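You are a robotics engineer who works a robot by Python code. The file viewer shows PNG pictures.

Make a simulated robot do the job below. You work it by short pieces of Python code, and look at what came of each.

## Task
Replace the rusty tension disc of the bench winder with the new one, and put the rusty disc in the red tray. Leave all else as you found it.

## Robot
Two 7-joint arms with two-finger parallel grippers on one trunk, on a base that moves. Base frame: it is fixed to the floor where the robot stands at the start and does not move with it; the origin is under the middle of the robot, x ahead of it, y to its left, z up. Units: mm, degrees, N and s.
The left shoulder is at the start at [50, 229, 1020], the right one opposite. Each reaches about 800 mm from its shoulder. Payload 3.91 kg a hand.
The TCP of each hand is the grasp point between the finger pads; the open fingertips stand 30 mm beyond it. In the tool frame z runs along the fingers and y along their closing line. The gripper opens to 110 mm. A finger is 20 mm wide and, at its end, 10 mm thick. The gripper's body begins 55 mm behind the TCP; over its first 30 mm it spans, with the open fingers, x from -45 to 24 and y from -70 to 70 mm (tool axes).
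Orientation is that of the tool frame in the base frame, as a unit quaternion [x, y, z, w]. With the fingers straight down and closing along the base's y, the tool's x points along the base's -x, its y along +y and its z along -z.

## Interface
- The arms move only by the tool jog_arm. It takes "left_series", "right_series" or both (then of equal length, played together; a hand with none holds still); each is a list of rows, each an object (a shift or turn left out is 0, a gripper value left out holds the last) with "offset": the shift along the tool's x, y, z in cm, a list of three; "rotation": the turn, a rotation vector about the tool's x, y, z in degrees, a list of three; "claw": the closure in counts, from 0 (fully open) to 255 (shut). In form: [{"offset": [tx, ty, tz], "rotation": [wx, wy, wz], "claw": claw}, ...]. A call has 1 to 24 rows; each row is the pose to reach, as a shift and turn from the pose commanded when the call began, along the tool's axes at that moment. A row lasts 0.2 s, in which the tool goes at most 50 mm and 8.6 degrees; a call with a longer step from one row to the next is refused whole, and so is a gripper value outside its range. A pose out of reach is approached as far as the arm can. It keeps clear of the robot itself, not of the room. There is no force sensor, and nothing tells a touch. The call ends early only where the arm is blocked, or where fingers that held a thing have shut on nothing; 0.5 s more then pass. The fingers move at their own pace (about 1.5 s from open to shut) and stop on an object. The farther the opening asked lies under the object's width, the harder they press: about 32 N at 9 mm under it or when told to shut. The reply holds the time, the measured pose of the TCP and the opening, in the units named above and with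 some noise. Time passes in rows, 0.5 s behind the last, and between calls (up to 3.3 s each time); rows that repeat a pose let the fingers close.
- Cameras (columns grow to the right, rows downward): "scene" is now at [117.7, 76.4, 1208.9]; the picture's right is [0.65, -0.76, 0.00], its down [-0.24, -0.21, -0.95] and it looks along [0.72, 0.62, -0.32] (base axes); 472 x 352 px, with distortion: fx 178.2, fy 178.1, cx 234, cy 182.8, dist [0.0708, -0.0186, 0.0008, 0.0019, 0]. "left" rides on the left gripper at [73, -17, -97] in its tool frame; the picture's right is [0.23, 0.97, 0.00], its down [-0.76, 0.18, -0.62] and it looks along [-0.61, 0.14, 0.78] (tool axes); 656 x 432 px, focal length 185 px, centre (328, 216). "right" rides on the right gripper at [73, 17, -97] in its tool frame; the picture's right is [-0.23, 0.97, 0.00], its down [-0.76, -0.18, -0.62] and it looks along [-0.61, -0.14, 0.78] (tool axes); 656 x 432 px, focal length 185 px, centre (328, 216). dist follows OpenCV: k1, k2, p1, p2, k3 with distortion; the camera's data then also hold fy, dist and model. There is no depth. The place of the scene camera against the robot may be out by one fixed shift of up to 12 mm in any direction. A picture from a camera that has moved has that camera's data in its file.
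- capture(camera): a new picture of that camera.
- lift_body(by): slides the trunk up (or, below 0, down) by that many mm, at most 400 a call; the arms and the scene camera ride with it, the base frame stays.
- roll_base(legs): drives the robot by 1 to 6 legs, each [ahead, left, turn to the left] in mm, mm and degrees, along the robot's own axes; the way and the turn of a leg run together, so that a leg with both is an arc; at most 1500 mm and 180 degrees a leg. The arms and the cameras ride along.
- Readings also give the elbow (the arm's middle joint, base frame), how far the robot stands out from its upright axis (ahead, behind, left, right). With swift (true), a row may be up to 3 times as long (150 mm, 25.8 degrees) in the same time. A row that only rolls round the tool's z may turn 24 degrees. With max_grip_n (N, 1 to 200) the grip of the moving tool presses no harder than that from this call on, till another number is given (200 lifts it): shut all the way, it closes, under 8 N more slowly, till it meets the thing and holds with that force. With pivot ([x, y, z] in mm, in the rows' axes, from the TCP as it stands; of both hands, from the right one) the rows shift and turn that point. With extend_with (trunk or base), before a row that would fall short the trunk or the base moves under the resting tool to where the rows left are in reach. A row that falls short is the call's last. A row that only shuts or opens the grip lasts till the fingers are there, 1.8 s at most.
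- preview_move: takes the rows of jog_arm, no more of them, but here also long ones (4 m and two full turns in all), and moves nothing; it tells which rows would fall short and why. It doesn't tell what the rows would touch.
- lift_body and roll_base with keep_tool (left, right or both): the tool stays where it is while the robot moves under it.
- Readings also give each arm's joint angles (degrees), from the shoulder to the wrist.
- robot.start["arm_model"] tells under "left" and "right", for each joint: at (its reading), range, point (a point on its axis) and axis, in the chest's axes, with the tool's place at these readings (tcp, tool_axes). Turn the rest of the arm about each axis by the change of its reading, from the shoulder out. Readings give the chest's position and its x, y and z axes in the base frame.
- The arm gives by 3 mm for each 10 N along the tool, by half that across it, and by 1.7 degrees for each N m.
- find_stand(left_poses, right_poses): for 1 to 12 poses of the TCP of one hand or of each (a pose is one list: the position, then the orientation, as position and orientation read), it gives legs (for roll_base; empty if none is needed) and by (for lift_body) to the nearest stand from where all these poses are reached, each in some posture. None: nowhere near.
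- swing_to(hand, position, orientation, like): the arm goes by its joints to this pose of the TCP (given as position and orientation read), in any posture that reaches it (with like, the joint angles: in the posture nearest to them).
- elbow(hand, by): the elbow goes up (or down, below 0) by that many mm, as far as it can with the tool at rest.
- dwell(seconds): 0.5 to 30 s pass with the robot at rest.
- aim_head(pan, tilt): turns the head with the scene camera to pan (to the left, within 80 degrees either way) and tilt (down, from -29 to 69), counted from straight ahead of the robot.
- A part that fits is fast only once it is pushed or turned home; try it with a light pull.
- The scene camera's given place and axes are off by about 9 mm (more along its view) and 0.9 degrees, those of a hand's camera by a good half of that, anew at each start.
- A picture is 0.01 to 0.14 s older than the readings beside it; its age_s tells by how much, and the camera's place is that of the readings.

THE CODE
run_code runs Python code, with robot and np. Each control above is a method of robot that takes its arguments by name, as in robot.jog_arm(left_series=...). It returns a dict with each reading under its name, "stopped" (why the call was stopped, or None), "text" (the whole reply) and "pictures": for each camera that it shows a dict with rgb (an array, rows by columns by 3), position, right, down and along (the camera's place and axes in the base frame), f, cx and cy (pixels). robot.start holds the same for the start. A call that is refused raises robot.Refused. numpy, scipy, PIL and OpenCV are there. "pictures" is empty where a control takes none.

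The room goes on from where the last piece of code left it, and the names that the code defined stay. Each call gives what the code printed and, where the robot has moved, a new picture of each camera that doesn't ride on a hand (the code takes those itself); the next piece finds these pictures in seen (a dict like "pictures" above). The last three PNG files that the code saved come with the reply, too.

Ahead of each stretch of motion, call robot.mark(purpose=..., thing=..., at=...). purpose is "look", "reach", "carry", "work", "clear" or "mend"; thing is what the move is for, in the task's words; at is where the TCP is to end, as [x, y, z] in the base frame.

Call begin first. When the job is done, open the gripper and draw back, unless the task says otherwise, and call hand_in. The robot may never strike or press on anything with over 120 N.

Request:
begin()

```text
The code runs in /workdir/runs/start0.
time_s: 0.0
left_position: [389.8, 436.2, 1067.3]
left_orientation: [0.0, 1.0, 0.0, 0.0]
left_gripper_width: 110.0
left_joint angles: [-11.4, 122.4, 26.4, 89.1, 122.1, -101.5, 13.3]
left_elbow: [103.3, 486.8, 1189.2]
right_position: [452.9, 40.9, 1091.4]
right_orientation: [0.0, 1.0, 0.001, -0.001]
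right_gripper_width: 109.8
right_joint angles: [114.1, -1.5, -73.8, 59.0, -75.7, 114.8, -112.8]
right_elbow: [334.3, -202.3, 1152.1]
trunk travel left (down, up): [-240.0, 263.0]
robot x, y, heading: [-0.5, -4.5, -0.2]
stands out: [498.0, 295.0, 553.0, 295.0]
chest position: [0.8, -0.8, 1020.0]
chest axes: [[1.0, 0.0, 0.0], [0.0, 1.0, 0.0], [0.0, 0.0, 1.0]]
head pan, tilt: [40.8, 18.5]
at 0 s; pictures: scene
```

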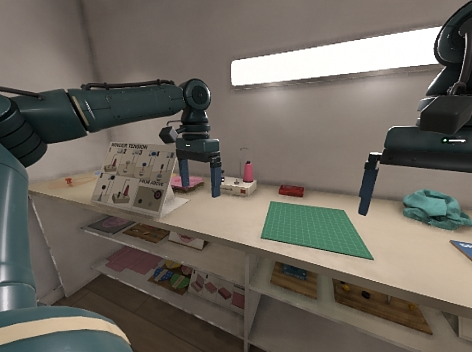

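```python
from PIL import Image
import cv2, json
print({k:v for k,v in robot.start.items() if k not in('pictures','text')})
def save(p,name,scale=2,crop=None):
    im=Image.fromarray(np.asarray(p['rgb']).astype('uint8'))
    if crop: im=im.crop(crop)
    im=im.resize((im.width*scale,im.height*scale),Image.BICUBIC); im.save(name)
pics={}
for c in ['scene','left','right']:
    r=robot.capture(camera=c); pics[c]=r['pictures'][c]
    print({k:v for k,v in pics[c].items() if k!='rgb'})
    save(pics[c],c+'.png',3 if c=='scene' else 2)
```

```text
{'stopped': None, 'time_s': 0.0, 'left_position': [389.8, 436.2, 1067.3], 'left_orientation': [0.0, 1.0, 0.0, 0.0], 'left_gripper_width': 110.0, 'left_joint angles': [-11.4, 122.4, 26.4, 89.1, 122.1, -101.5, 13.3], 'left_elbow': [103.3, 486.8, 1189.2], 'right_position': [452.9, 40.9, 1091.4], 'right_orientation': [0.0, 1.0, 0.001, -0.001], 'right_gripper_width': 109.8, 'right_joint angles': [114.1, -1.5, -73.8, 59.0, -75.7, 114.8, -112.8], 'right_elbow': [334.3, -202.3, 1152.1], 'trunk travel left (down, up)': [-240.0, 263.0], 'robot x, y, heading': [-0.5, -4.5, -0.2], 'stands out': [498.0, 295.0, 553.0, 295.0], 'chest position': [0.8, -0.8, 1020.0], 'chest axes': [[1.0, 0.0, 0.0], [0.0, 1.0, 0.0], [0.0, 0.0, 1.0]], 'head pan, tilt': [40.8, 18.5], 'arm_model': {'left': {'at': [-11.41, 122.36, 26.39, 89.09, 122.15, -101.47, 13.28], 'range': [[-66.0, 170.0], [-23.0, 147.0], [-147.0, 147.0], [2.0, 144.0], [-164.0, 164.0], [-115.0, 115.0], [-172.0, 172.0]], 'point': [[50.0, 164.6, 0.0], [50.0, 229.0, 0.0], [59.8, 307.6, 48.8], [101.9, 486.1, 166.5], [195.3, 481.5, 196.0], [389.9, 435.7, 236.6], [389.9, 435.7, 181.6]], 'axis': [[0.0, -1.0, 0.0], [0.9802, 0.0, -0.1979], [-0.1059, -0.8447, -0.5246], [0.286, 0.4795, -0.8297], [-0.9539, 0.2245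, -0.1991], [-0.2291, -0.9734, -0.0001], [-0.0002, -0.0001, 1.0]], 'slides': [False, False, False, False, False, False, False], 'tcp': [389.9, 435.7, 46.6], 'tool_axes': [[-1.0, -0.0006, -0.0002], [-0.0006, 1.0, 0.0001], [0.0002, 0.0001, -1.0]]}, 'right': {'at': [114.14, -1.52, -73.83, 59.0, -75.66, 114.79, -112.84], 'range': [[-66.0, 170.0], [-23.0, 147.0], [-147.0, 147.0], [2.0, 144.0], [-164.0, 164.0], [-115.0, 115.0], [-172.0, 172.0]], 'point': [[50.0, -164.6, 0.0], [50.0, -229.0, 0.0], [134.8, -226.5, 38.0], [330.1, -201.6, 131.6], [380.9, -130.7, 176.4], [452.8, 40.0, 261.9], [452.8, 40.0, 206.9]], 'axis': [[0.0, -1.0, 0.0], [0.4089, 0.0, -0.9126], [0.9122, 0.0265, 0.4088], [-0.386, -0.2783, 0.8795], [0.3524, 0.8366, 0.4194], [-0.9216, 0.3882, 0.0], [0.0001, 0.0002, -1.0]], 'slides': [False, False, False, False, False, False, False], 'tcp': [452.8, 40.0, 71.9], 'tool_axes': [[-1.0, 0.0, -0.0001], [0.0, 1.0, 0.0002], [0.0001, 0.0002, -1.0]]}}}
{'position': array([ 117.7,   76.4, 1208.9]), 'right': array([ 0.654 , -0.7565,  0.    ]), 'down': array([-0.2397, -0.2072, -0.9485]), 'along': array([ 0.7175,  0.6203, -0.3169]), 'f': 178.2, 'cx': 234.0, 'cy': 182.8, 'fy': 178.1, 'dist': array([ 0.0708, -0.0186,  0.0008,  0.0019,  0.    ]), 'model': 'radial', 'age_s': 0.072}
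{'position': array([ 318.5,  419.3, 1164.6]), 'right': array([-2.284e-01,  9.736e-01, -2.000e-04]), 'down': array([0.7614, 0.1788, 0.6232]), 'along': array([ 0.6068,  0.1421, -0.7821]), 'f': 184.6, 'cx': 328.0, 'cy': 216.0, 'age_s': 0.067}
{'position': array([ 379.2,   58.9, 1188.7]), 'right': array([2.282e-01, 9.736e-01, 1.000e-04]), 'down': array([ 0.761 , -0.1785,  0.6238]), 'along': array([ 0.6074, -0.1422, -0.7815]), 'f': 184.6, 'cx': 328.0, 'cy': 216.0, 'age_s': 0.069}
at 0 s; pictures: scene.png, left.png, right.png
```

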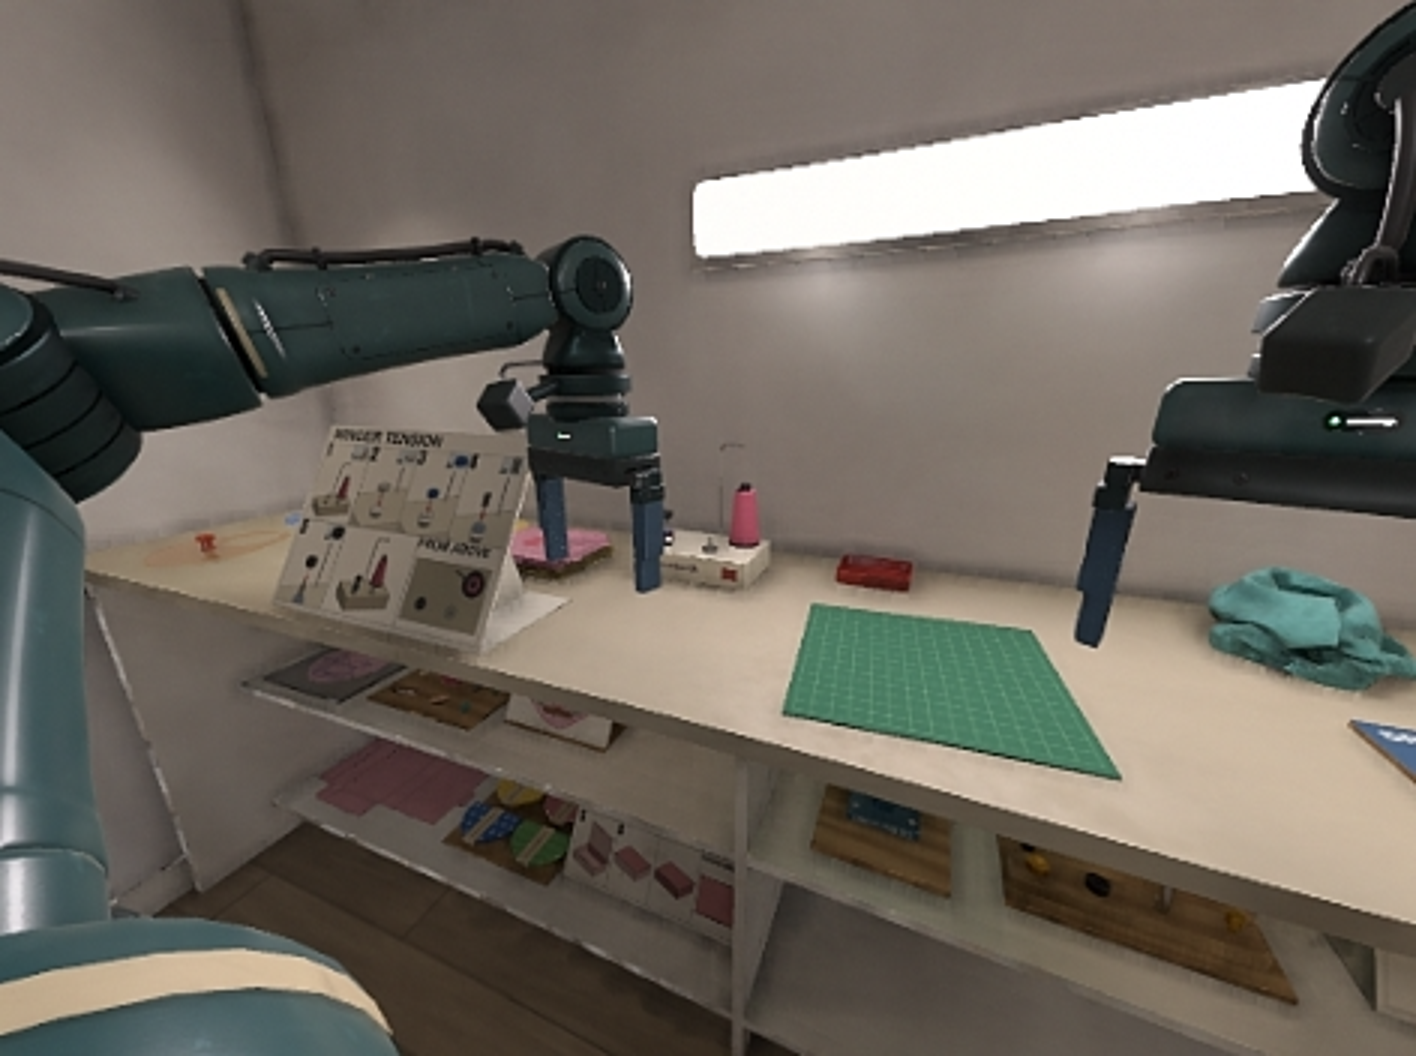

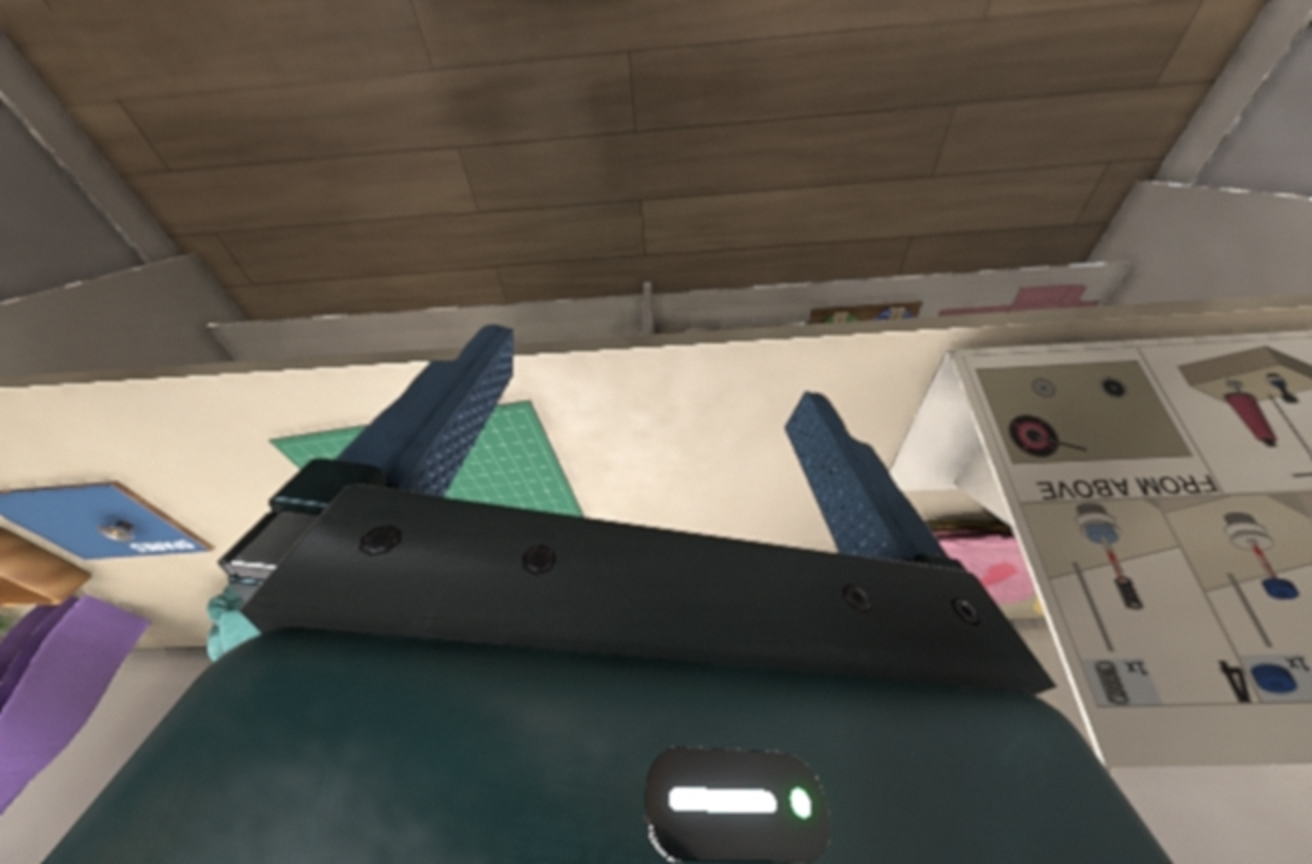

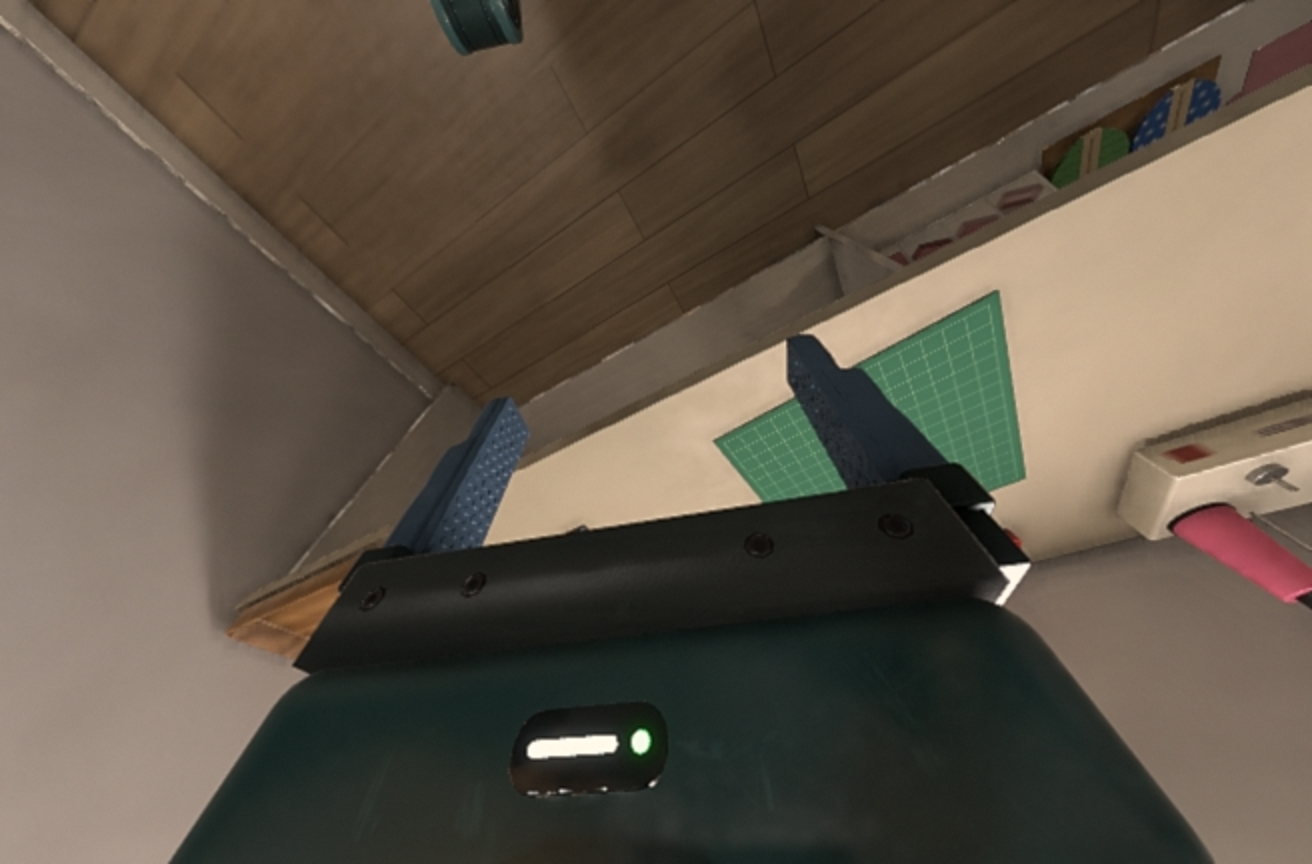

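```python
def avg(cam,n=8):
    ps=[robot.capture(camera=cam)['pictures'][cam] for i in range(n)]
    p=dict(ps[-1]); p['rgb']=np.mean([np.asarray(q['rgb'],float) for q in ps],0); return p
def save(p,name,scale=2,crop=None,rot=0):
    im=Image.fromarray(np.clip(np.asarray(p['rgb']),0,255).astype('uint8'))
    if crop: im=im.crop(crop)
    im=im.resize((int(im.width*scale),int(im.height*scale)),Image.LANCZOS)
    if rot: im=im.rotate(rot,expand=True)
    im.save(name)
S0=avg('scene'); L0=avg('left'); R0=avg('right')
save(S0,'a.png',10,(85,130,195,225))
save(L0,'b.png',6,(466,150,656,390),180)
save(S0,'c.png',10,(200,135,320,215))
```

```text
at 0 s; pictures: a.png, b.png, c.png
```

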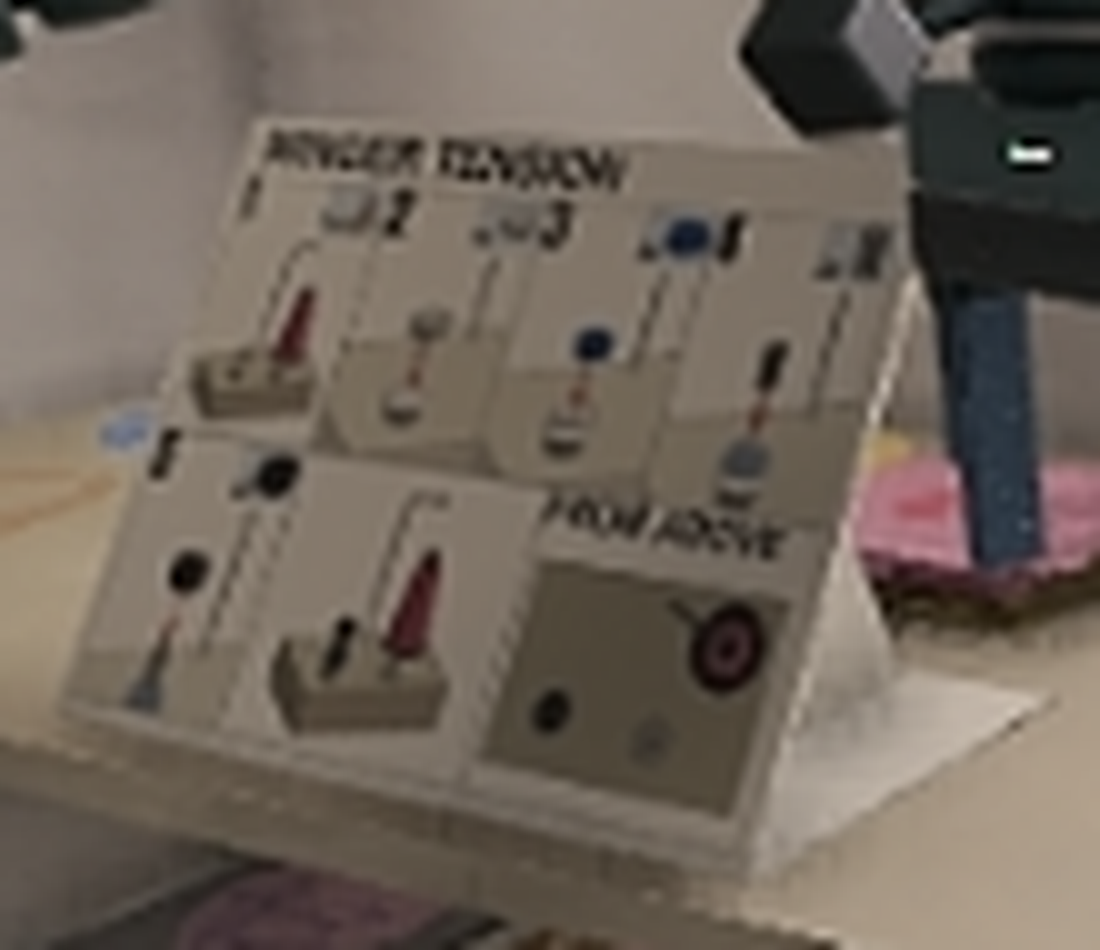

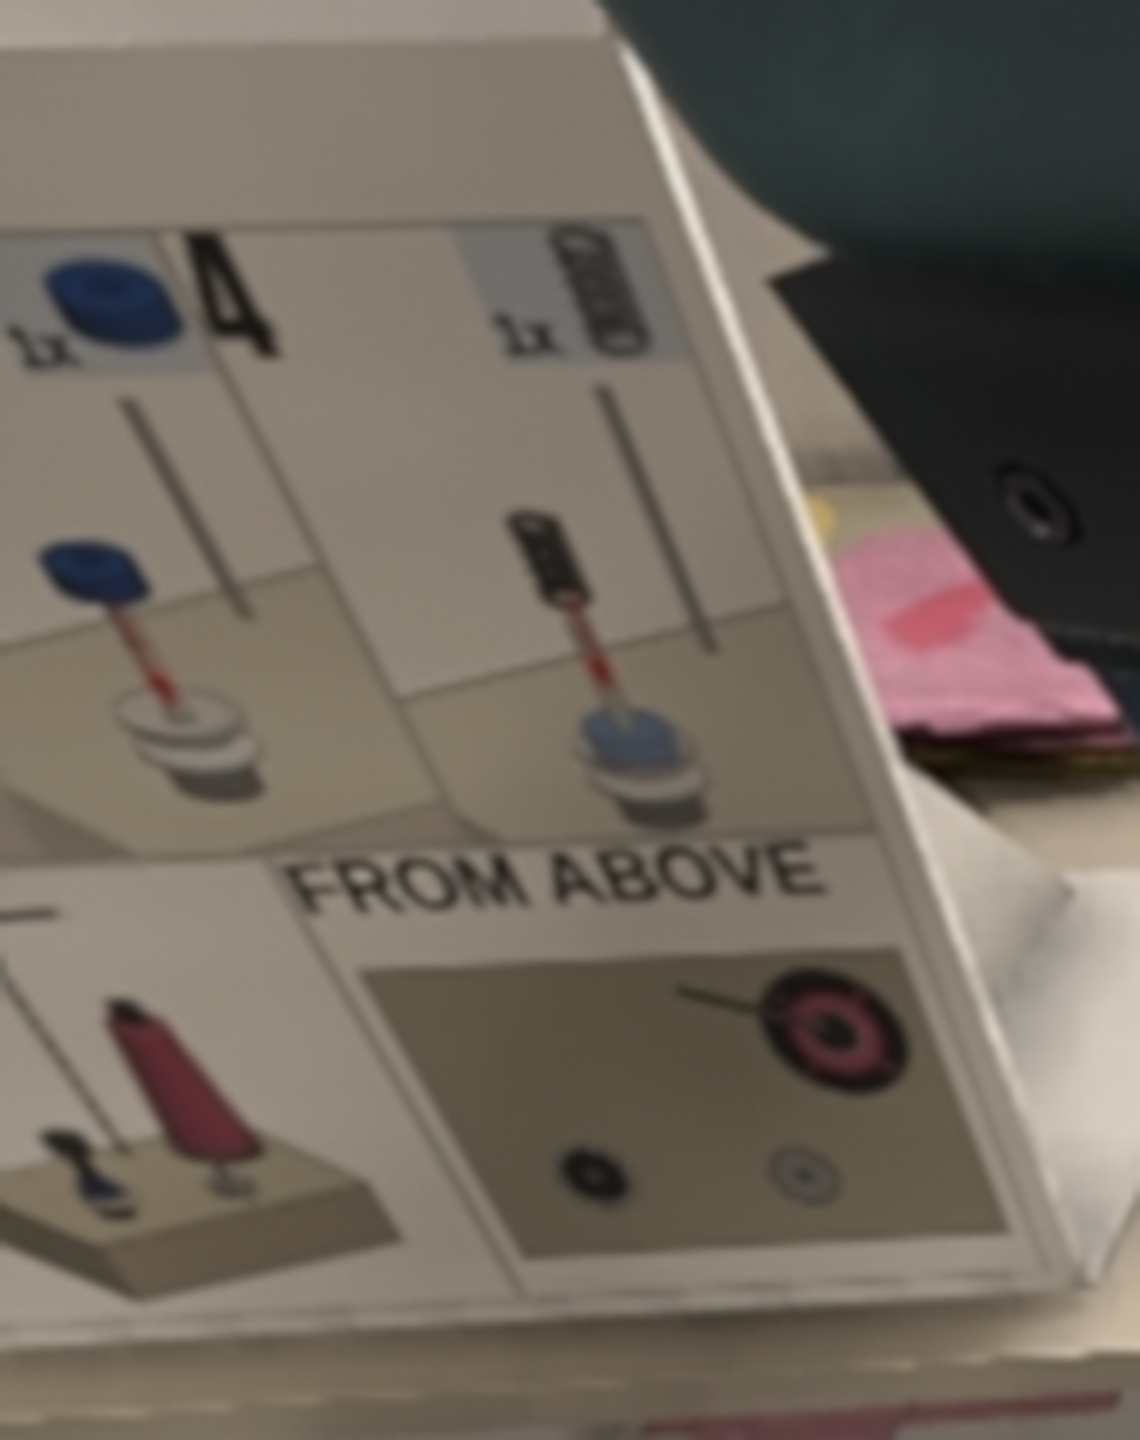

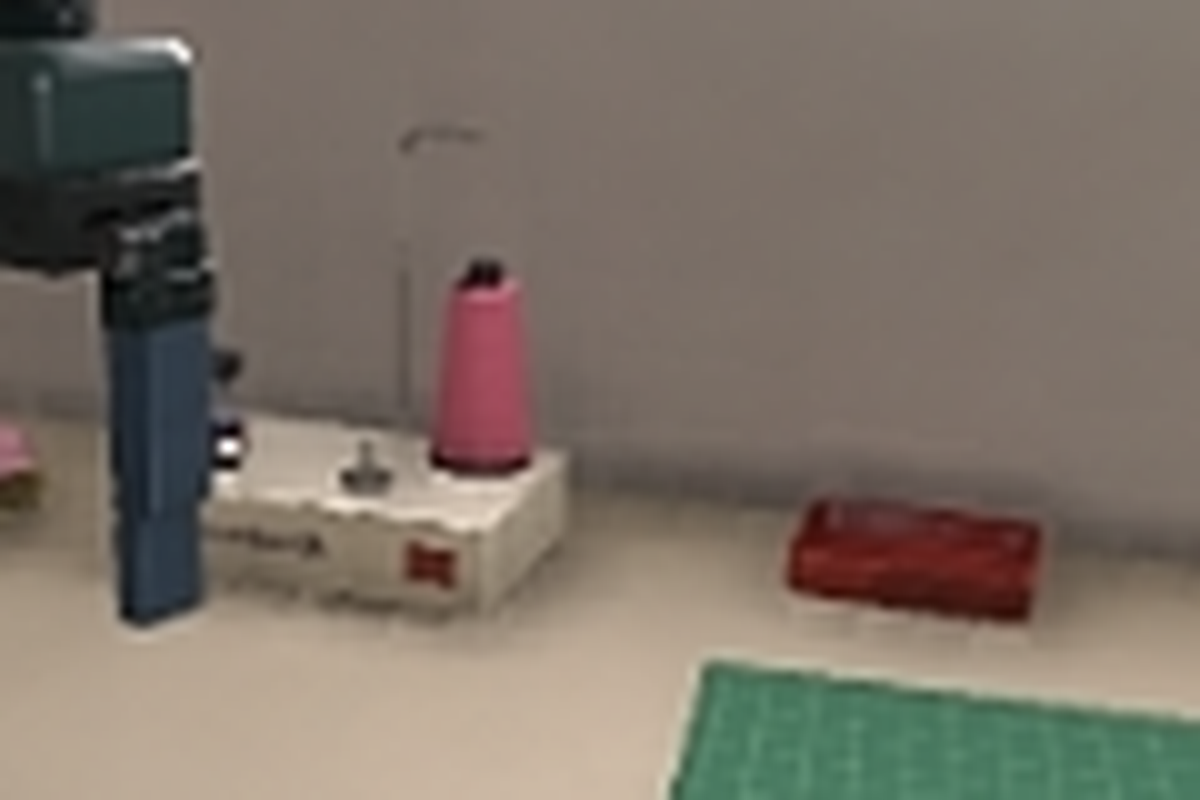

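```python
from scipy.spatial.transform import Rotation as Rot
np.set_printoptions(precision=1,suppress=True,linewidth=150)
def ray(p,u,v):
    f=p['f']; fy=p.get('fy',f)
    if p.get('dist') is not None:
        K=np.array([[f,0,p['cx']],[0,fy,p['cy']],[0,0,1]])
        x,y=cv2.undistortPoints(np.array([[[u,v]]],float),K,np.array(p['dist'],float))[0,0]
    else: x,y=(u-p['cx'])/f,(v-p['cy'])/fy
    d=np.array(p['right'])*x+np.array(p['down'])*y+np.array(p['along'])
    return np.array(p['position'],float),d/np.linalg.norm(d)
def proj(p,X):
    X=np.atleast_2d(np.array(X,float))-p['position']
    c=np.stack([X@p['right'],X@p['down'],X@p['along']],1)
    f=p['f']; fy=p.get('fy',f)
    K=np.array([[f,0,p['cx']],[0,fy,p['cy']],[0,0,1]])
    d=np.array(p['dist'],float) if p.get('dist') is not None else np.zeros(5)
    return cv2.projectPoints(c,np.zeros(3),np.zeros(3),K,d)[0][:,0]
def tri(obs):
    A=np.zeros((3,3));b=np.zeros(3);rs=[]
    for p,u,v in obs:
        o,d=ray(p,u,v);M=np.eye(3)-np.outer(d,d);A+=M;b+=M@o;rs.append((o,M))
    X=np.linalg.solve(A,b); return X,[round(float(np.linalg.norm(M@(X-o))),1) for o,M in rs]
def onz(p,u,v,z):
    o,d=ray(p,u,v); return o+d*(z-o[2])/d[2]
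def s3(u,v): return (S0,(u+.5)/3-.5,(v+.5)/3-.5)
def l2(u,v): return (L0,(u+.5)/2-.5,(v+.5)/2-.5)
def r2(u,v): return (R0,(u+.5)/2-.5,(v+.5)/2-.5)
print('mat FL',tri([s3(783,713),l2(530,401),r2(998,290)]))
print('mat FR',tri([s3(1120,778),l2(271,440),r2(714,440)]))
print('mat BL',tri([s3(812,603),r2(1025,477)]))
print('switch',tri([s3(729,574),r2(1187,454)]))
print('bobbin',tri([s3(710,548),r2(1266,474)]))
print('spares corner',tri([s3(1350,721),l2(212,549)]))
print('card corner',tri([s3(476,655),l2(952,352)]))
print('card top corner',tri([s3(530,442),l2(1105,765)]))
```

```text
mat FL (array([556.4, 339.5, 846.7]), [3.8, 1.7, 3.1])
mat FR (array([670.3,  62.5, 852.4]), [4.0, 2.2, 2.5])
mat BL (array([835.3, 460.2, 846.3]), [6.3, 6.3])
switch (array([815. , 615.8, 862.9]), [6.1, 6.1])
bobbin (array([834.6, 676.5, 892.3]), [6.9, 6.9])
spares corner (array([911.1, -94.1, 860.1]), [4.1, 4.1])
card corner (array([407.8, 729.7, 842.8]), [1.5, 1.5])
card top corner (array([ 415.3,  561.1, 1142. ]), [1.5, 1.5])
at 0 s; pictures: none, as the robot has not moved
```

```python
robot.mark(purpose="look",thing="the new tension disc",at=[452.9,40.9,1091.4])
r=robot.aim_head(pan=-8,tilt=24); print(r['text'])
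S1=avg('scene'); save(S1,'a.png',3)
save(L0,'b.png',8,(0,215,150,330),180)
```

```text
time_s: 1.6
left_position: [389.8, 436.2, 1067.3]
left_orientation: [0.0, 1.0, 0.0, 0.0]
left_gripper_width: 110.0
left_joint angles: [-11.4, 122.4, 26.4, 89.1, 122.1, -101.5, 13.3]
left_elbow: [103.3, 486.8, 1189.2]
right_position: [452.9, 40.9, 1091.4]
right_orientation: [0.0, 1.0, 0.001, -0.001]
right_gripper_width: 109.8
right_joint angles: [114.1, -1.5, -73.8, 59.0, -75.7, 114.8, -112.8]
right_elbow: [334.3, -202.3, 1152.1]
trunk travel left (down, up): [-240.0, 263.0]
robot x, y, heading: [-0.5, -4.5, -0.2]
stands out: [498.0, 295.0, 553.0, 295.0]
chest position: [0.8, -0.8, 1020.0]
chest axes: [[1.0, 0.0, 0.0], [0.0, 1.0, 0.0], [0.0, 0.0, 1.0]]
head pan, tilt: [-8.0, 24.0]
at 2 s; pictures: scene, a.png, b.png
```

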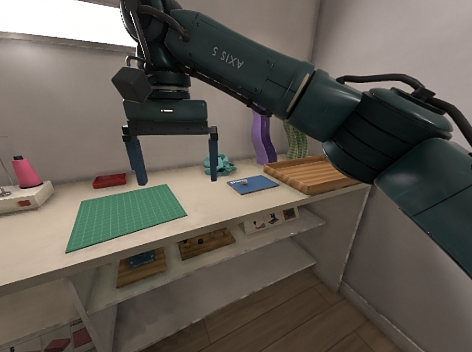

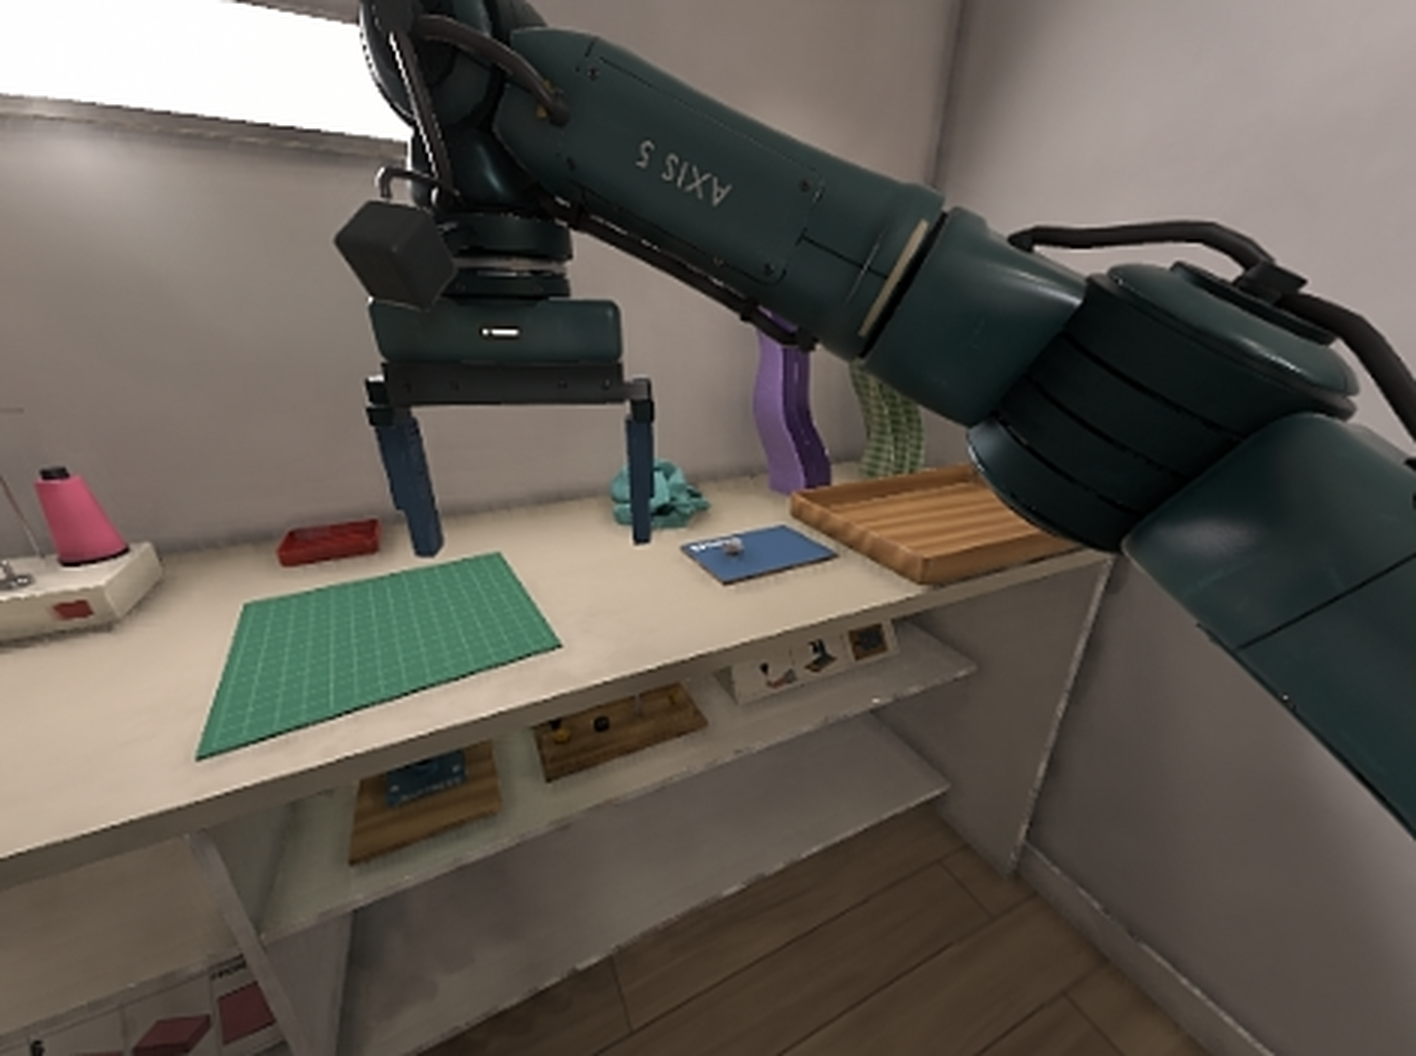

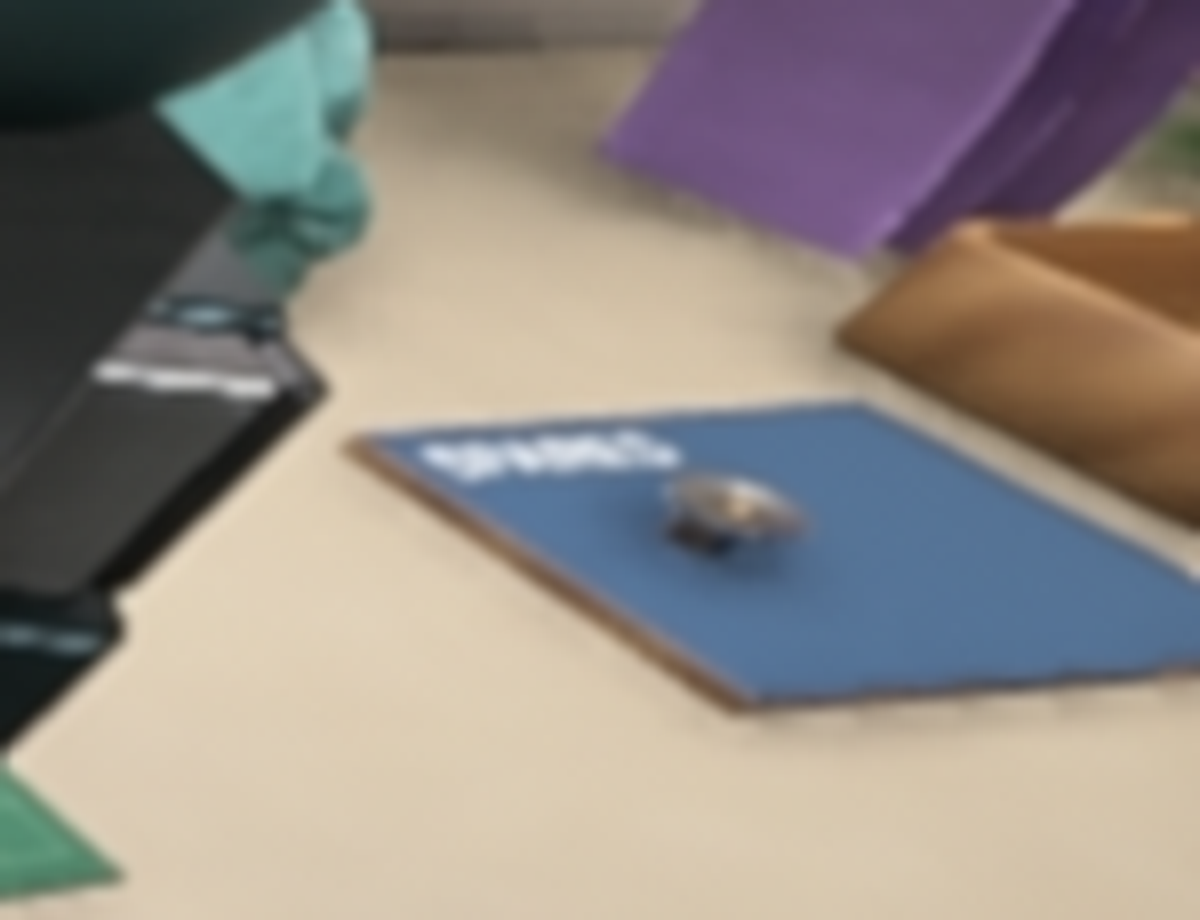

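```python
def t3(u,v): return (S1,(u+.5)/3-.5,(v+.5)/3-.5)
Z=848
P={}
for n,o in dict(matFL=t3(197,757),matFR=t3(562,647),matBL=t3(245,604),matBR=t3(499,552),edge1=t3(0,857),edge2=t3(900,600),edge3=s3(90,567),edge4=s3(1400,918),edge5=s3(700,722),trayFL=t3(283,566),trayFR=t3(379,552),trayFL0=s3(838,583),trayFR0=s3(909,590),wall1=t3(450,523),wall2=s3(1000,578),wall3=s3(800,556),winderFR=s3(745,590),winderFR1=t3(110,627),winderBR=t3(162,577),card1=s3(476,655),card2=s3(272,613),card3=s3(570,601),pink=s3(560,578),pink2=s3(612,556),spFL=t3(725,585),spFR=t3(836,555),spBL=t3(681,548)).items():
    P[n]=onz(*o,Z)
P['spare']=tri([t3(733,546),l2(117,530)])[0]
P['post']=onz(S0,222.3,181,893)
P['bobbin']=onz(S0,236.1,183,893)
P['cone']=onz(S0,247.5,180.5,893)
P['rod']=onz(S0,240,177,893)
e=P['edge3']-P['edge2']; th=np.degrees(np.arctan2(e[1],e[0]))-90; print(th)
Rb=Rot.from_euler('z',th,degrees=True)
for n in P: print(n,P[n],Rb.inv().apply(P[n]))
```

```text
17.461373512989738
matFL [557.8 355.3 848. ] [638.7 171.5 848. ]
matFR [674.4  71.3 848. ] [ 664.8 -134.3  848. ]
matBL [835.4 476.3 848. ] [939.8 203.7 848. ]
matBR [957.9 195.5 848. ] [ 972.4 -101.   848. ]
edge1 [477.8 423.9 848. ] [583. 261. 848.]
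edge2 [ 724.3 -359.4  848. ] [ 583.1 -560.2  848. ]
edge3 [ 114.8 1578.5  848. ] [ 583.1 1471.3  848. ]
edge4 [646.6 -91.  848. ] [ 589.5 -280.9  848. ]
edge5 [487.9 400.9 848. ] [585.7 236.  848. ]
trayFL [950.  492.2 848. ] [1053.9  184.5  848. ]
trayFR [984.  377.8 848. ] [1052.    65.2  848. ]
trayFL0 [949.2 477.  848. ] [1048.6  170.2  848. ]
trayFR0 [999.8 371.1 848. ] [1065.1   54.   848. ]
wall1 [1101.3  306.5  848. ] [1142.5  -38.1  848. ]
wall2 [1162.1  271.9  848. ] [1190.2  -89.3  848. ]
wall3 [1032.5  604.7  848. ] [1166.4  267.   848. ]
winderFR [814.3 582.4 848. ] [951.6 311.2 848. ]
winderFR1 [799.4 593.7 848. ] [940.7 326.5 848. ]
winderBR [935.3 632.2 848. ] [1081.9  322.4  848. ]
card1 [402.8 721.8 848. ] [600.8 567.6 848. ]
card2 [ 269.8 1083.1  848. ] [582.4 952.2 848. ]
card3 [588.5 773.2 848. ] [793.4 561.  848. ]
pink [638.8 872.9 848. ] [871.3 641.  848. ]
pink2 [780.4 896.2 848. ] [1013.4  620.7  848. ]
spFL [ 796.8 -139.   848. ] [ 718.4 -371.7  848. ]
spFR [ 872.5 -328.8  848. ] [ 733.6 -575.4  848. ]
spBL [933.2 -91.  848. ] [ 862.9 -366.9  848. ]
spare [ 856.6 -161.1  877.1] [ 768.8 -410.7  877.1]
post [813.6 767.3 893. ] [1006.3  487.8  893. ]
bobbin [837.9 683.6 893. ] [1004.4  400.7  893. ]
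cone [916.2 663.  893. ] [1072.9  357.5  893. ]
rod [943.1 740.8 893. ] [1121.9  423.7  893. ]
at 2 s; pictures: none, as the robot has not moved
```

```python
B=lambda X: Rb.inv().apply(X)
W=lambda X: Rb.apply(X)
X,e=tri([l2(647,284),r2(818,228)]); print('divider bottom',B(X),e)
X,e=tri([s3(737,850),t3(262,945)]); print('divider/shelf',B(X),e)
print('div floor L',B(onz(*l2(647,284),0)),B(onz(*r2(818,228),0)))
print('right side panel floor',B(onz(*t3(1012,874),0)),'left',B(onz(*s3(200,892),0)))
X,e=tri([t3(975,665),l2(208,325)]); print('shelf corner',B(X),e)
X,e=tri([t3(948,788),l2(208,325)]); print('low shelf corner',B(X),e)
X,e=tri([s3(275,800),l2(1128,262)]); print('low shelf corner L',B(X),e)
def onv(p,u,v,ax,val):
    o,d=ray(p,u,v);o=B(o);d=B(d);return o+d*(val-o[ax])/d[ax]
print('card top',onv(*l2(1105,765),1,565),onv(*s3(333,425),1,950))
print('lamp',onv(*s3(697,262),0,1140),onv(*s3(697,180),0,1120))
def ori(yaw,pitch):
    # yaw: heading in base frame; pitch: fingers leaned forward from straight down
    return Rot.from_euler('z',yaw,degrees=True)*Rot.from_euler('y',-pitch,degrees=True)*Rot.from_quat([0,1,0,0])
for pitch in (0,15,30,45):
    poses=[list(W([990,485,z]))+list(ori(th,pitch).as_quat()) for z in (930,1010)]
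    r=robot.find_stand(left_poses=poses); print(pitch,r['text'])
    r=robot.find_stand(right_poses=poses); print(pitch,'R',r['text'])
```

```text
divider bottom [792.7 246.4 -35.9] [7.3, 7.3]
divider/shelf [820.2 272.6 414. ] [8.3, 8.3]
div floor L [774.5 249.3   0. ] [787.9 236.9   0. ]
right side panel floor [  607.9 -1067.8     0. ] left [ 594.6 1555.4    0. ]
shelf corner [ 663.2 -764.6  504.8] [134.4, 134.4]
low shelf corner [ 746.2 -989.5  159.2] [1.1, 1.1]
low shelf corner L [ 778.7 1547.1  110.1] [5.6, 5.6]
card top [ 760.8  565.  1112.8] [ 731.5  950.  1118.2]
lamp [1140.   484.4 1390.9] [1120.   475.3 1507.4]
0 legs: [[300.0, 375.0, 0.0]]
by: 100.0
0 R legs: [[225.0, 675.0, 0.0], [0.0, 0.0, 30.0]]
by: 100.0
15 legs: [[300.0, 300.0, 0.0]]
by: 0.0
15 R legs: [[225.0, 600.0, 0.0], [0.0, 0.0, 30.0]]
by: 100.0
30 legs: [[300.0, 225.0, 0.0]]
by: 0.0
30 R legs: [[225.0, 675.0, 0.0], [0.0, 0.0, 15.0]]
by: 0.0
45 legs: [[300.0, 150.0, 0.0]]
by: 0.0
45 R legs: [[225.0, 600.0, 0.0], [0.0, 0.0, 15.0]]
by: 0.0
at 2 s; pictures: scene
```

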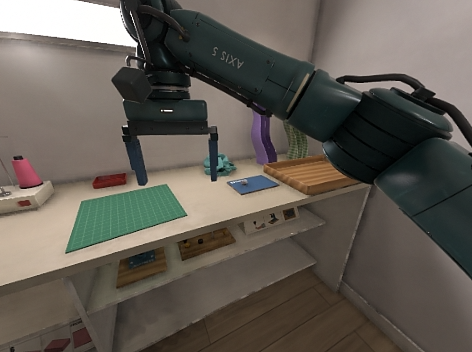

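```python
def leg_to(r,uv,heading):
    x,y,h=r['robot x, y, heading']
    tgt=W([uv[0],uv[1],0])[:2]; d=tgt-np.array([x,y]); dh=heading-h
    a=np.radians(h+dh/2); c,s=np.cos(a),np.sin(a)
    l=np.array([c*d[0]+s*d[1],-s*d[0]+c*d[1]])/np.sinc(np.radians(dh/2)/np.pi)
    return [float(l[0]),float(l[1]),float(dh)]
robot.mark(purpose="reach",thing="the knob of the bench winder",at=[float(a) for a in W([490,640,1167])])
r=robot.lift_body(by=100)
lg=leg_to(r,(100,205),th); print(lg)
r=robot.roll_base(legs=[lg]); 
r=robot.aim_head(pan=18,tilt=30); print(r['text'])
S2=avg('scene'); L2=avg('left'); R2=avg('right')
save(S2,'a.png',3); save(L2,'b.png',2,rot=180); save(R2,'c.png',2,rot=180)
```

```text
[68.78566950869467, 223.1780388977705, 17.661373512989737]
time_s: 7.5
left_position: [270.3, 761.6, 1167.2]
left_orientation: [-0.155, 0.988, -0.001, 0.0]
left_gripper_width: 110.0
left_joint angles: [-11.5, 122.4, 26.4, 89.0, 122.1, -101.5, 13.2]
left_elbow: [-16.3, 719.9, 1288.5]
right_position: [451.7, 403.8, 1192.7]
right_orientation: [-0.155, 0.988, 0.0, 0.0]
right_gripper_width: 109.8
right_joint angles: [114.2, -1.5, -73.8, 58.9, -75.7, 114.8, -112.9]
right_elbow: [405.5, 138.1, 1250.6]
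trunk travel left (down, up): [-340.0, 163.0]
robot x, y, heading: [32.4, 224.8, 17.9]
stands out: [498.0, 295.0, 553.0, 295.0]
chest position: [33.4, 229.2, 1119.9]
chest axes: [[0.9524, 0.3049, 0.0], [-0.3049, 0.9524, 0.0], [0.0, 0.0, 1.0]]
head pan, tilt: [18.0, 30.0]
at 8 s; pictures: scene, a.png, b.png, c.png
```

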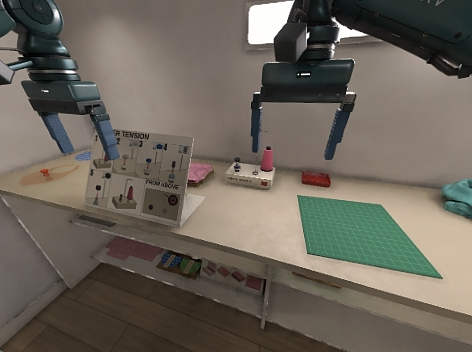

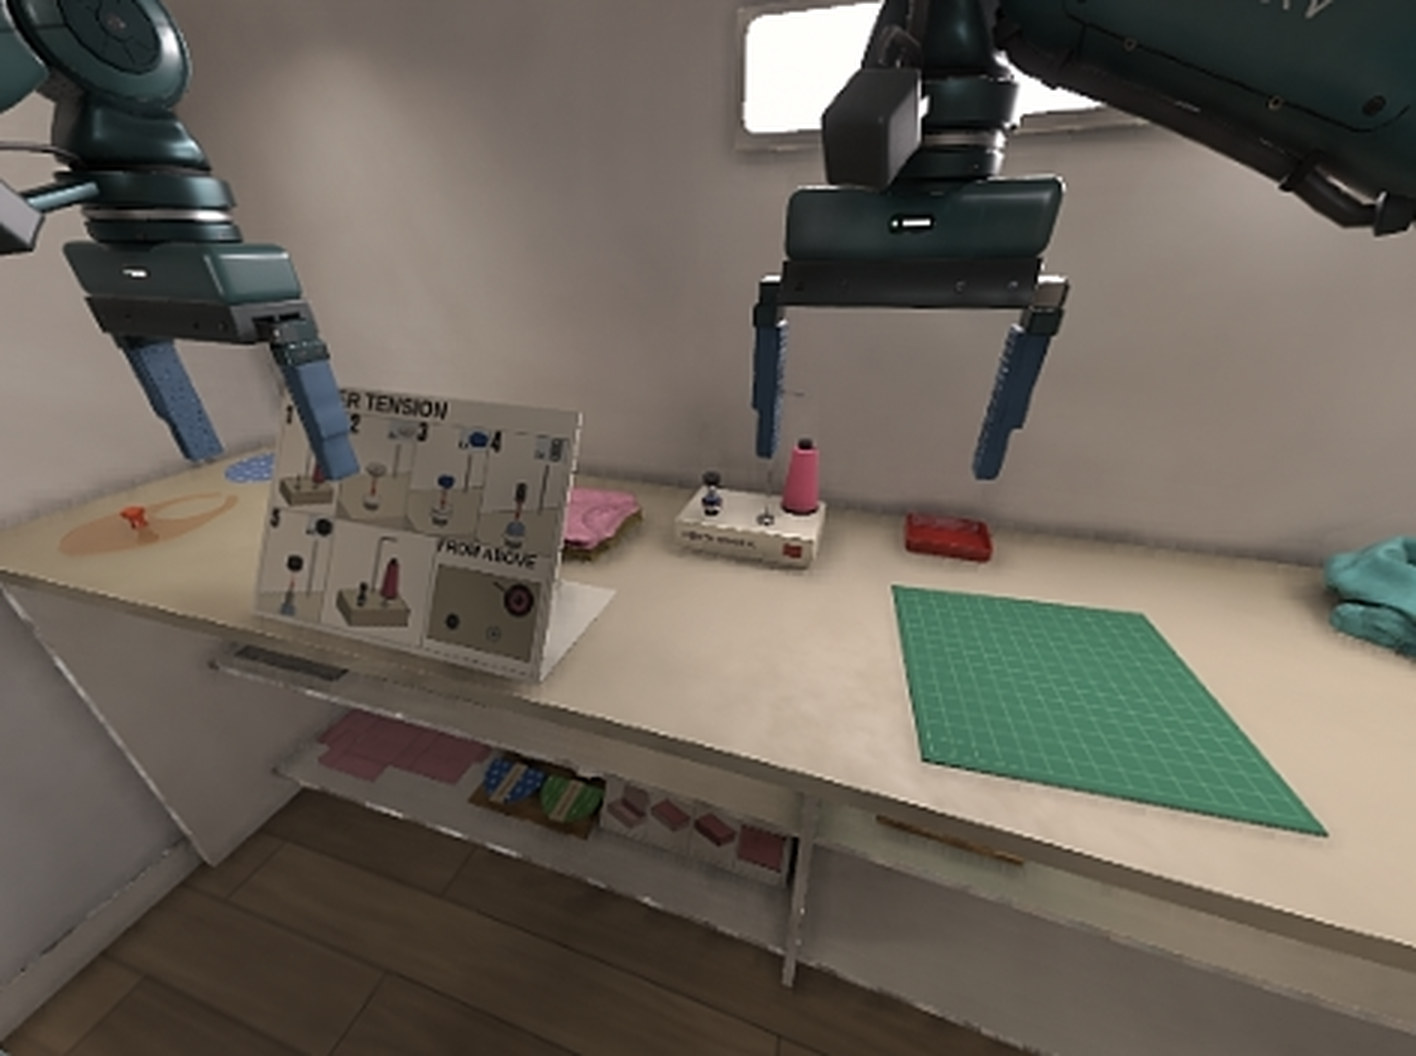

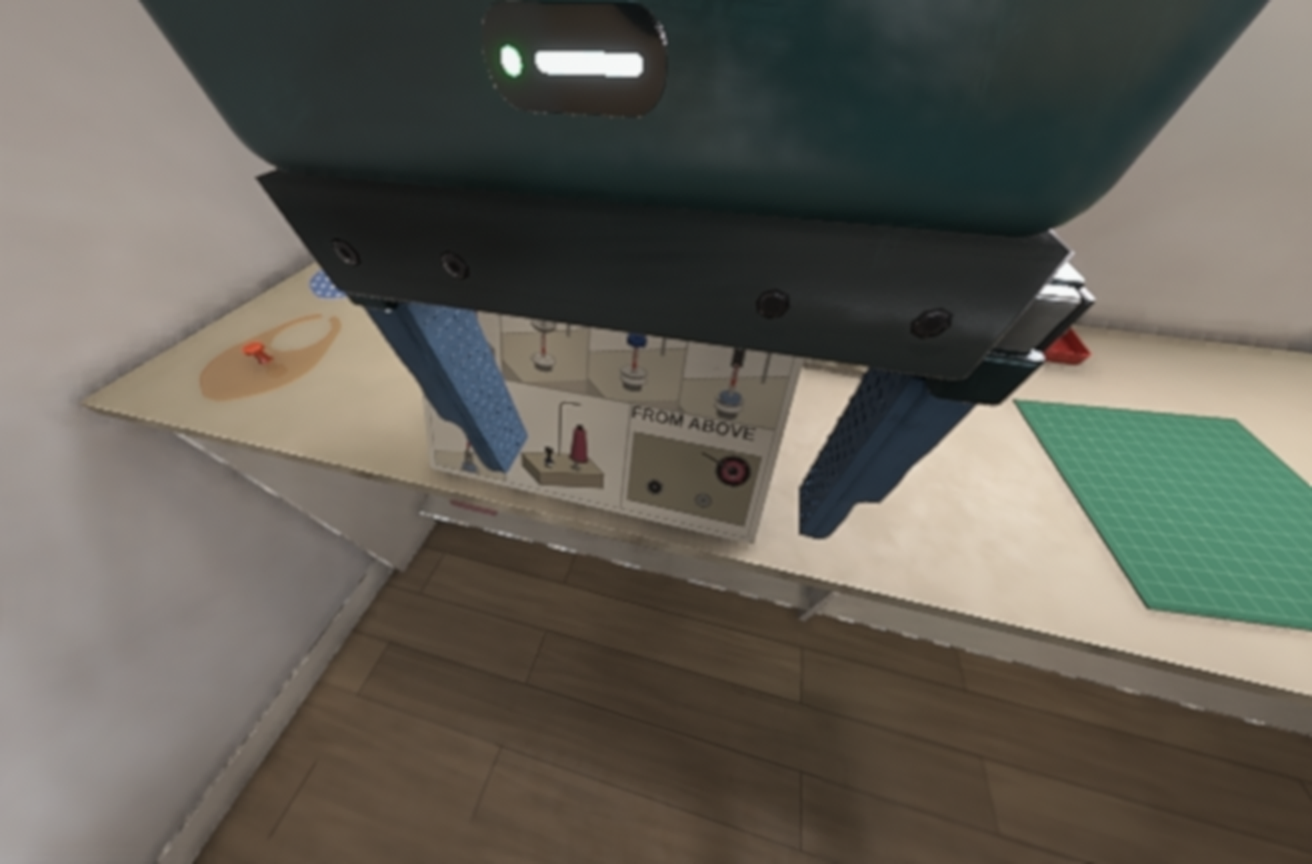

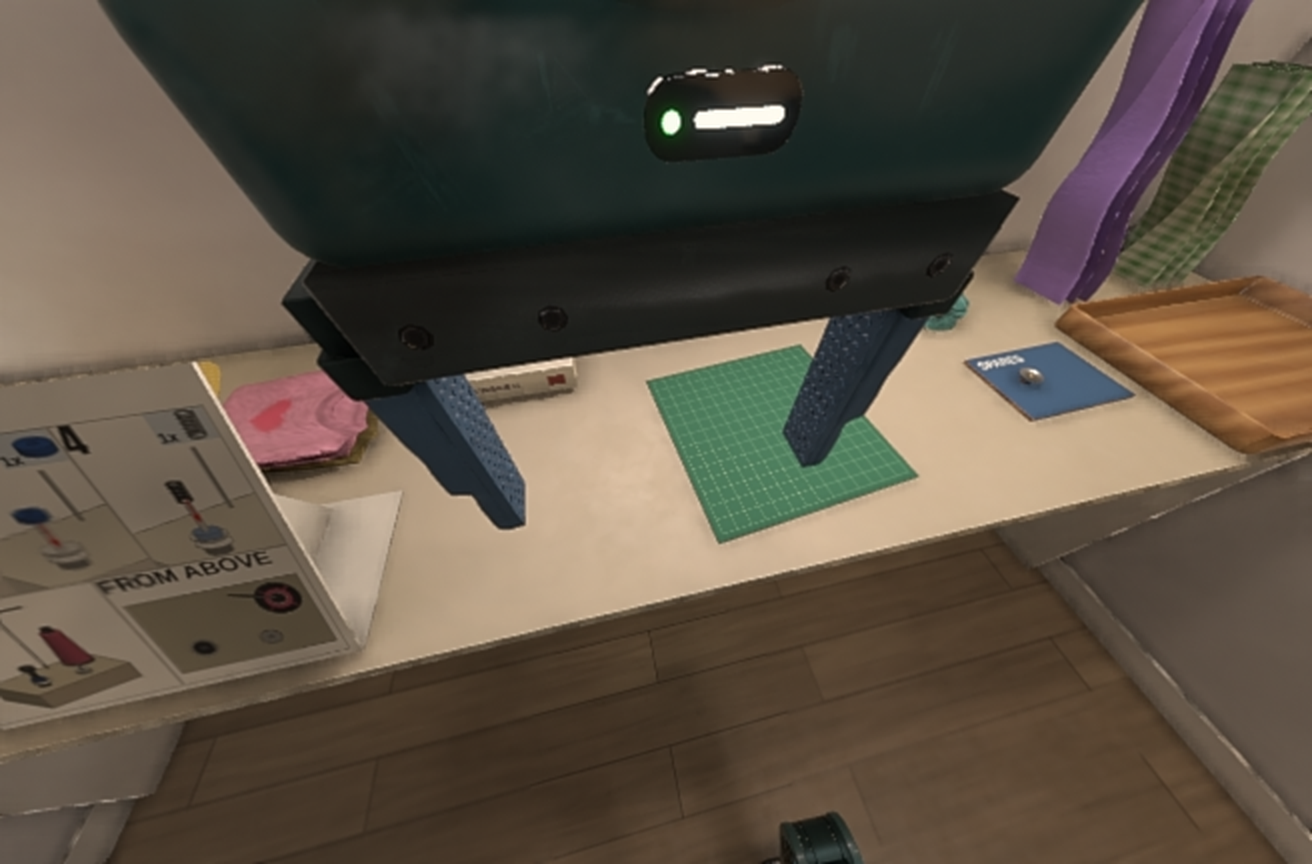

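```python
save(S2,'a.png',11,(80,120,200,232)); save(L2,'b.png',6,(245,150,450,285),180); save(S2,'c.png',16,(218,138,285,195))
def u3(u,v): return (S2,(u+.5)/3-.5,(v+.5)/3-.5)
def rr(p,u,v,s=2,crop=(0,0,656,432)):
    # pixel in a 180-deg rotated, scaled crop -> raw pixel
    return (p,crop[2]-(u+.5)/s-.5,crop[3]-(v+.5)/s-.5)
def T(n,obs):
    X,e=tri(obs); print(n,B(X),e); return X
T('card top R',[u3(581,412),rr(R2,197,363),l2(1105,765)])
T('card bot R',[u3(540,680),rr(R2,358,651),rr(L2,754,541),l2(952,352)])
T('mat FL',[u3(922,762),rr(R2,720,543),rr(L2,1148,608),l2(530,401),r2(998,290)])
T('mat BL',[u3(891,586),rr(R2,647,381),rr(L2,1014,401),r2(1025,477),t3(245,604)])
T('switch',[u3(792,550),rr(R2,556,380),r2(1187,454),t3(72,609),s3(729,574)])
T('bobbin',[u3(766,519),r2(1266,474),s3(710,548),t3(12,582)])
T('spare',[t3(733,546),l2(117,530),rr(R2,1032,374)])
print('post base',B(onz(*u3(711,511),893)))
print('knob top',onv(*u3(711,475),0,995))
print('winder corners',B(onz(*u3(675,523),893)),B(onz(*u3(816,540),893)),B(onz(*u3(698,488),893)),B(onz(*u3(826,502),893)))
print('rod top',onv(*u3(803,394),0,1065),'cone top',onv(*u3(806,440),0,1065))
```

```text
card top R [ 753.1  553.5 1114. ] [6.4, 9.2, 4.3]
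card bot R [602.4 555.4 856. ] [2.6, 7.6, 1.1, 5.1]
mat FL [629.8 153.8 849.2] [2.6, 4.8, 3.2, 5.4, 1.7]
mat BL [918.  186.1 856.2] [6.1, 8.0, 3.3, 9.6, 10.3]
switch [931.1 330.8 880.6] [5.9, 7.3, 12.2, 11.3, 2.9]
bobbin [978.3 388.  903.7] [3.5, 12.5, 2.7, 11.8]
spare [ 770.9 -414.2  879.4] [2.0, 6.6, 7.5]
post base [1005.6  484.3  893. ]
knob top [995.  481.6 961.8]
winder corners [945.6 525.9 893. ] [959.8 304.  893. ] [1089.6  535.9  893. ] [1101.  307.  893.]
rod top [1065.   358.9 1080.9] cone top [1065.   347.1 1010.5]
at 8 s; pictures: a.png, b.png, c.png
```

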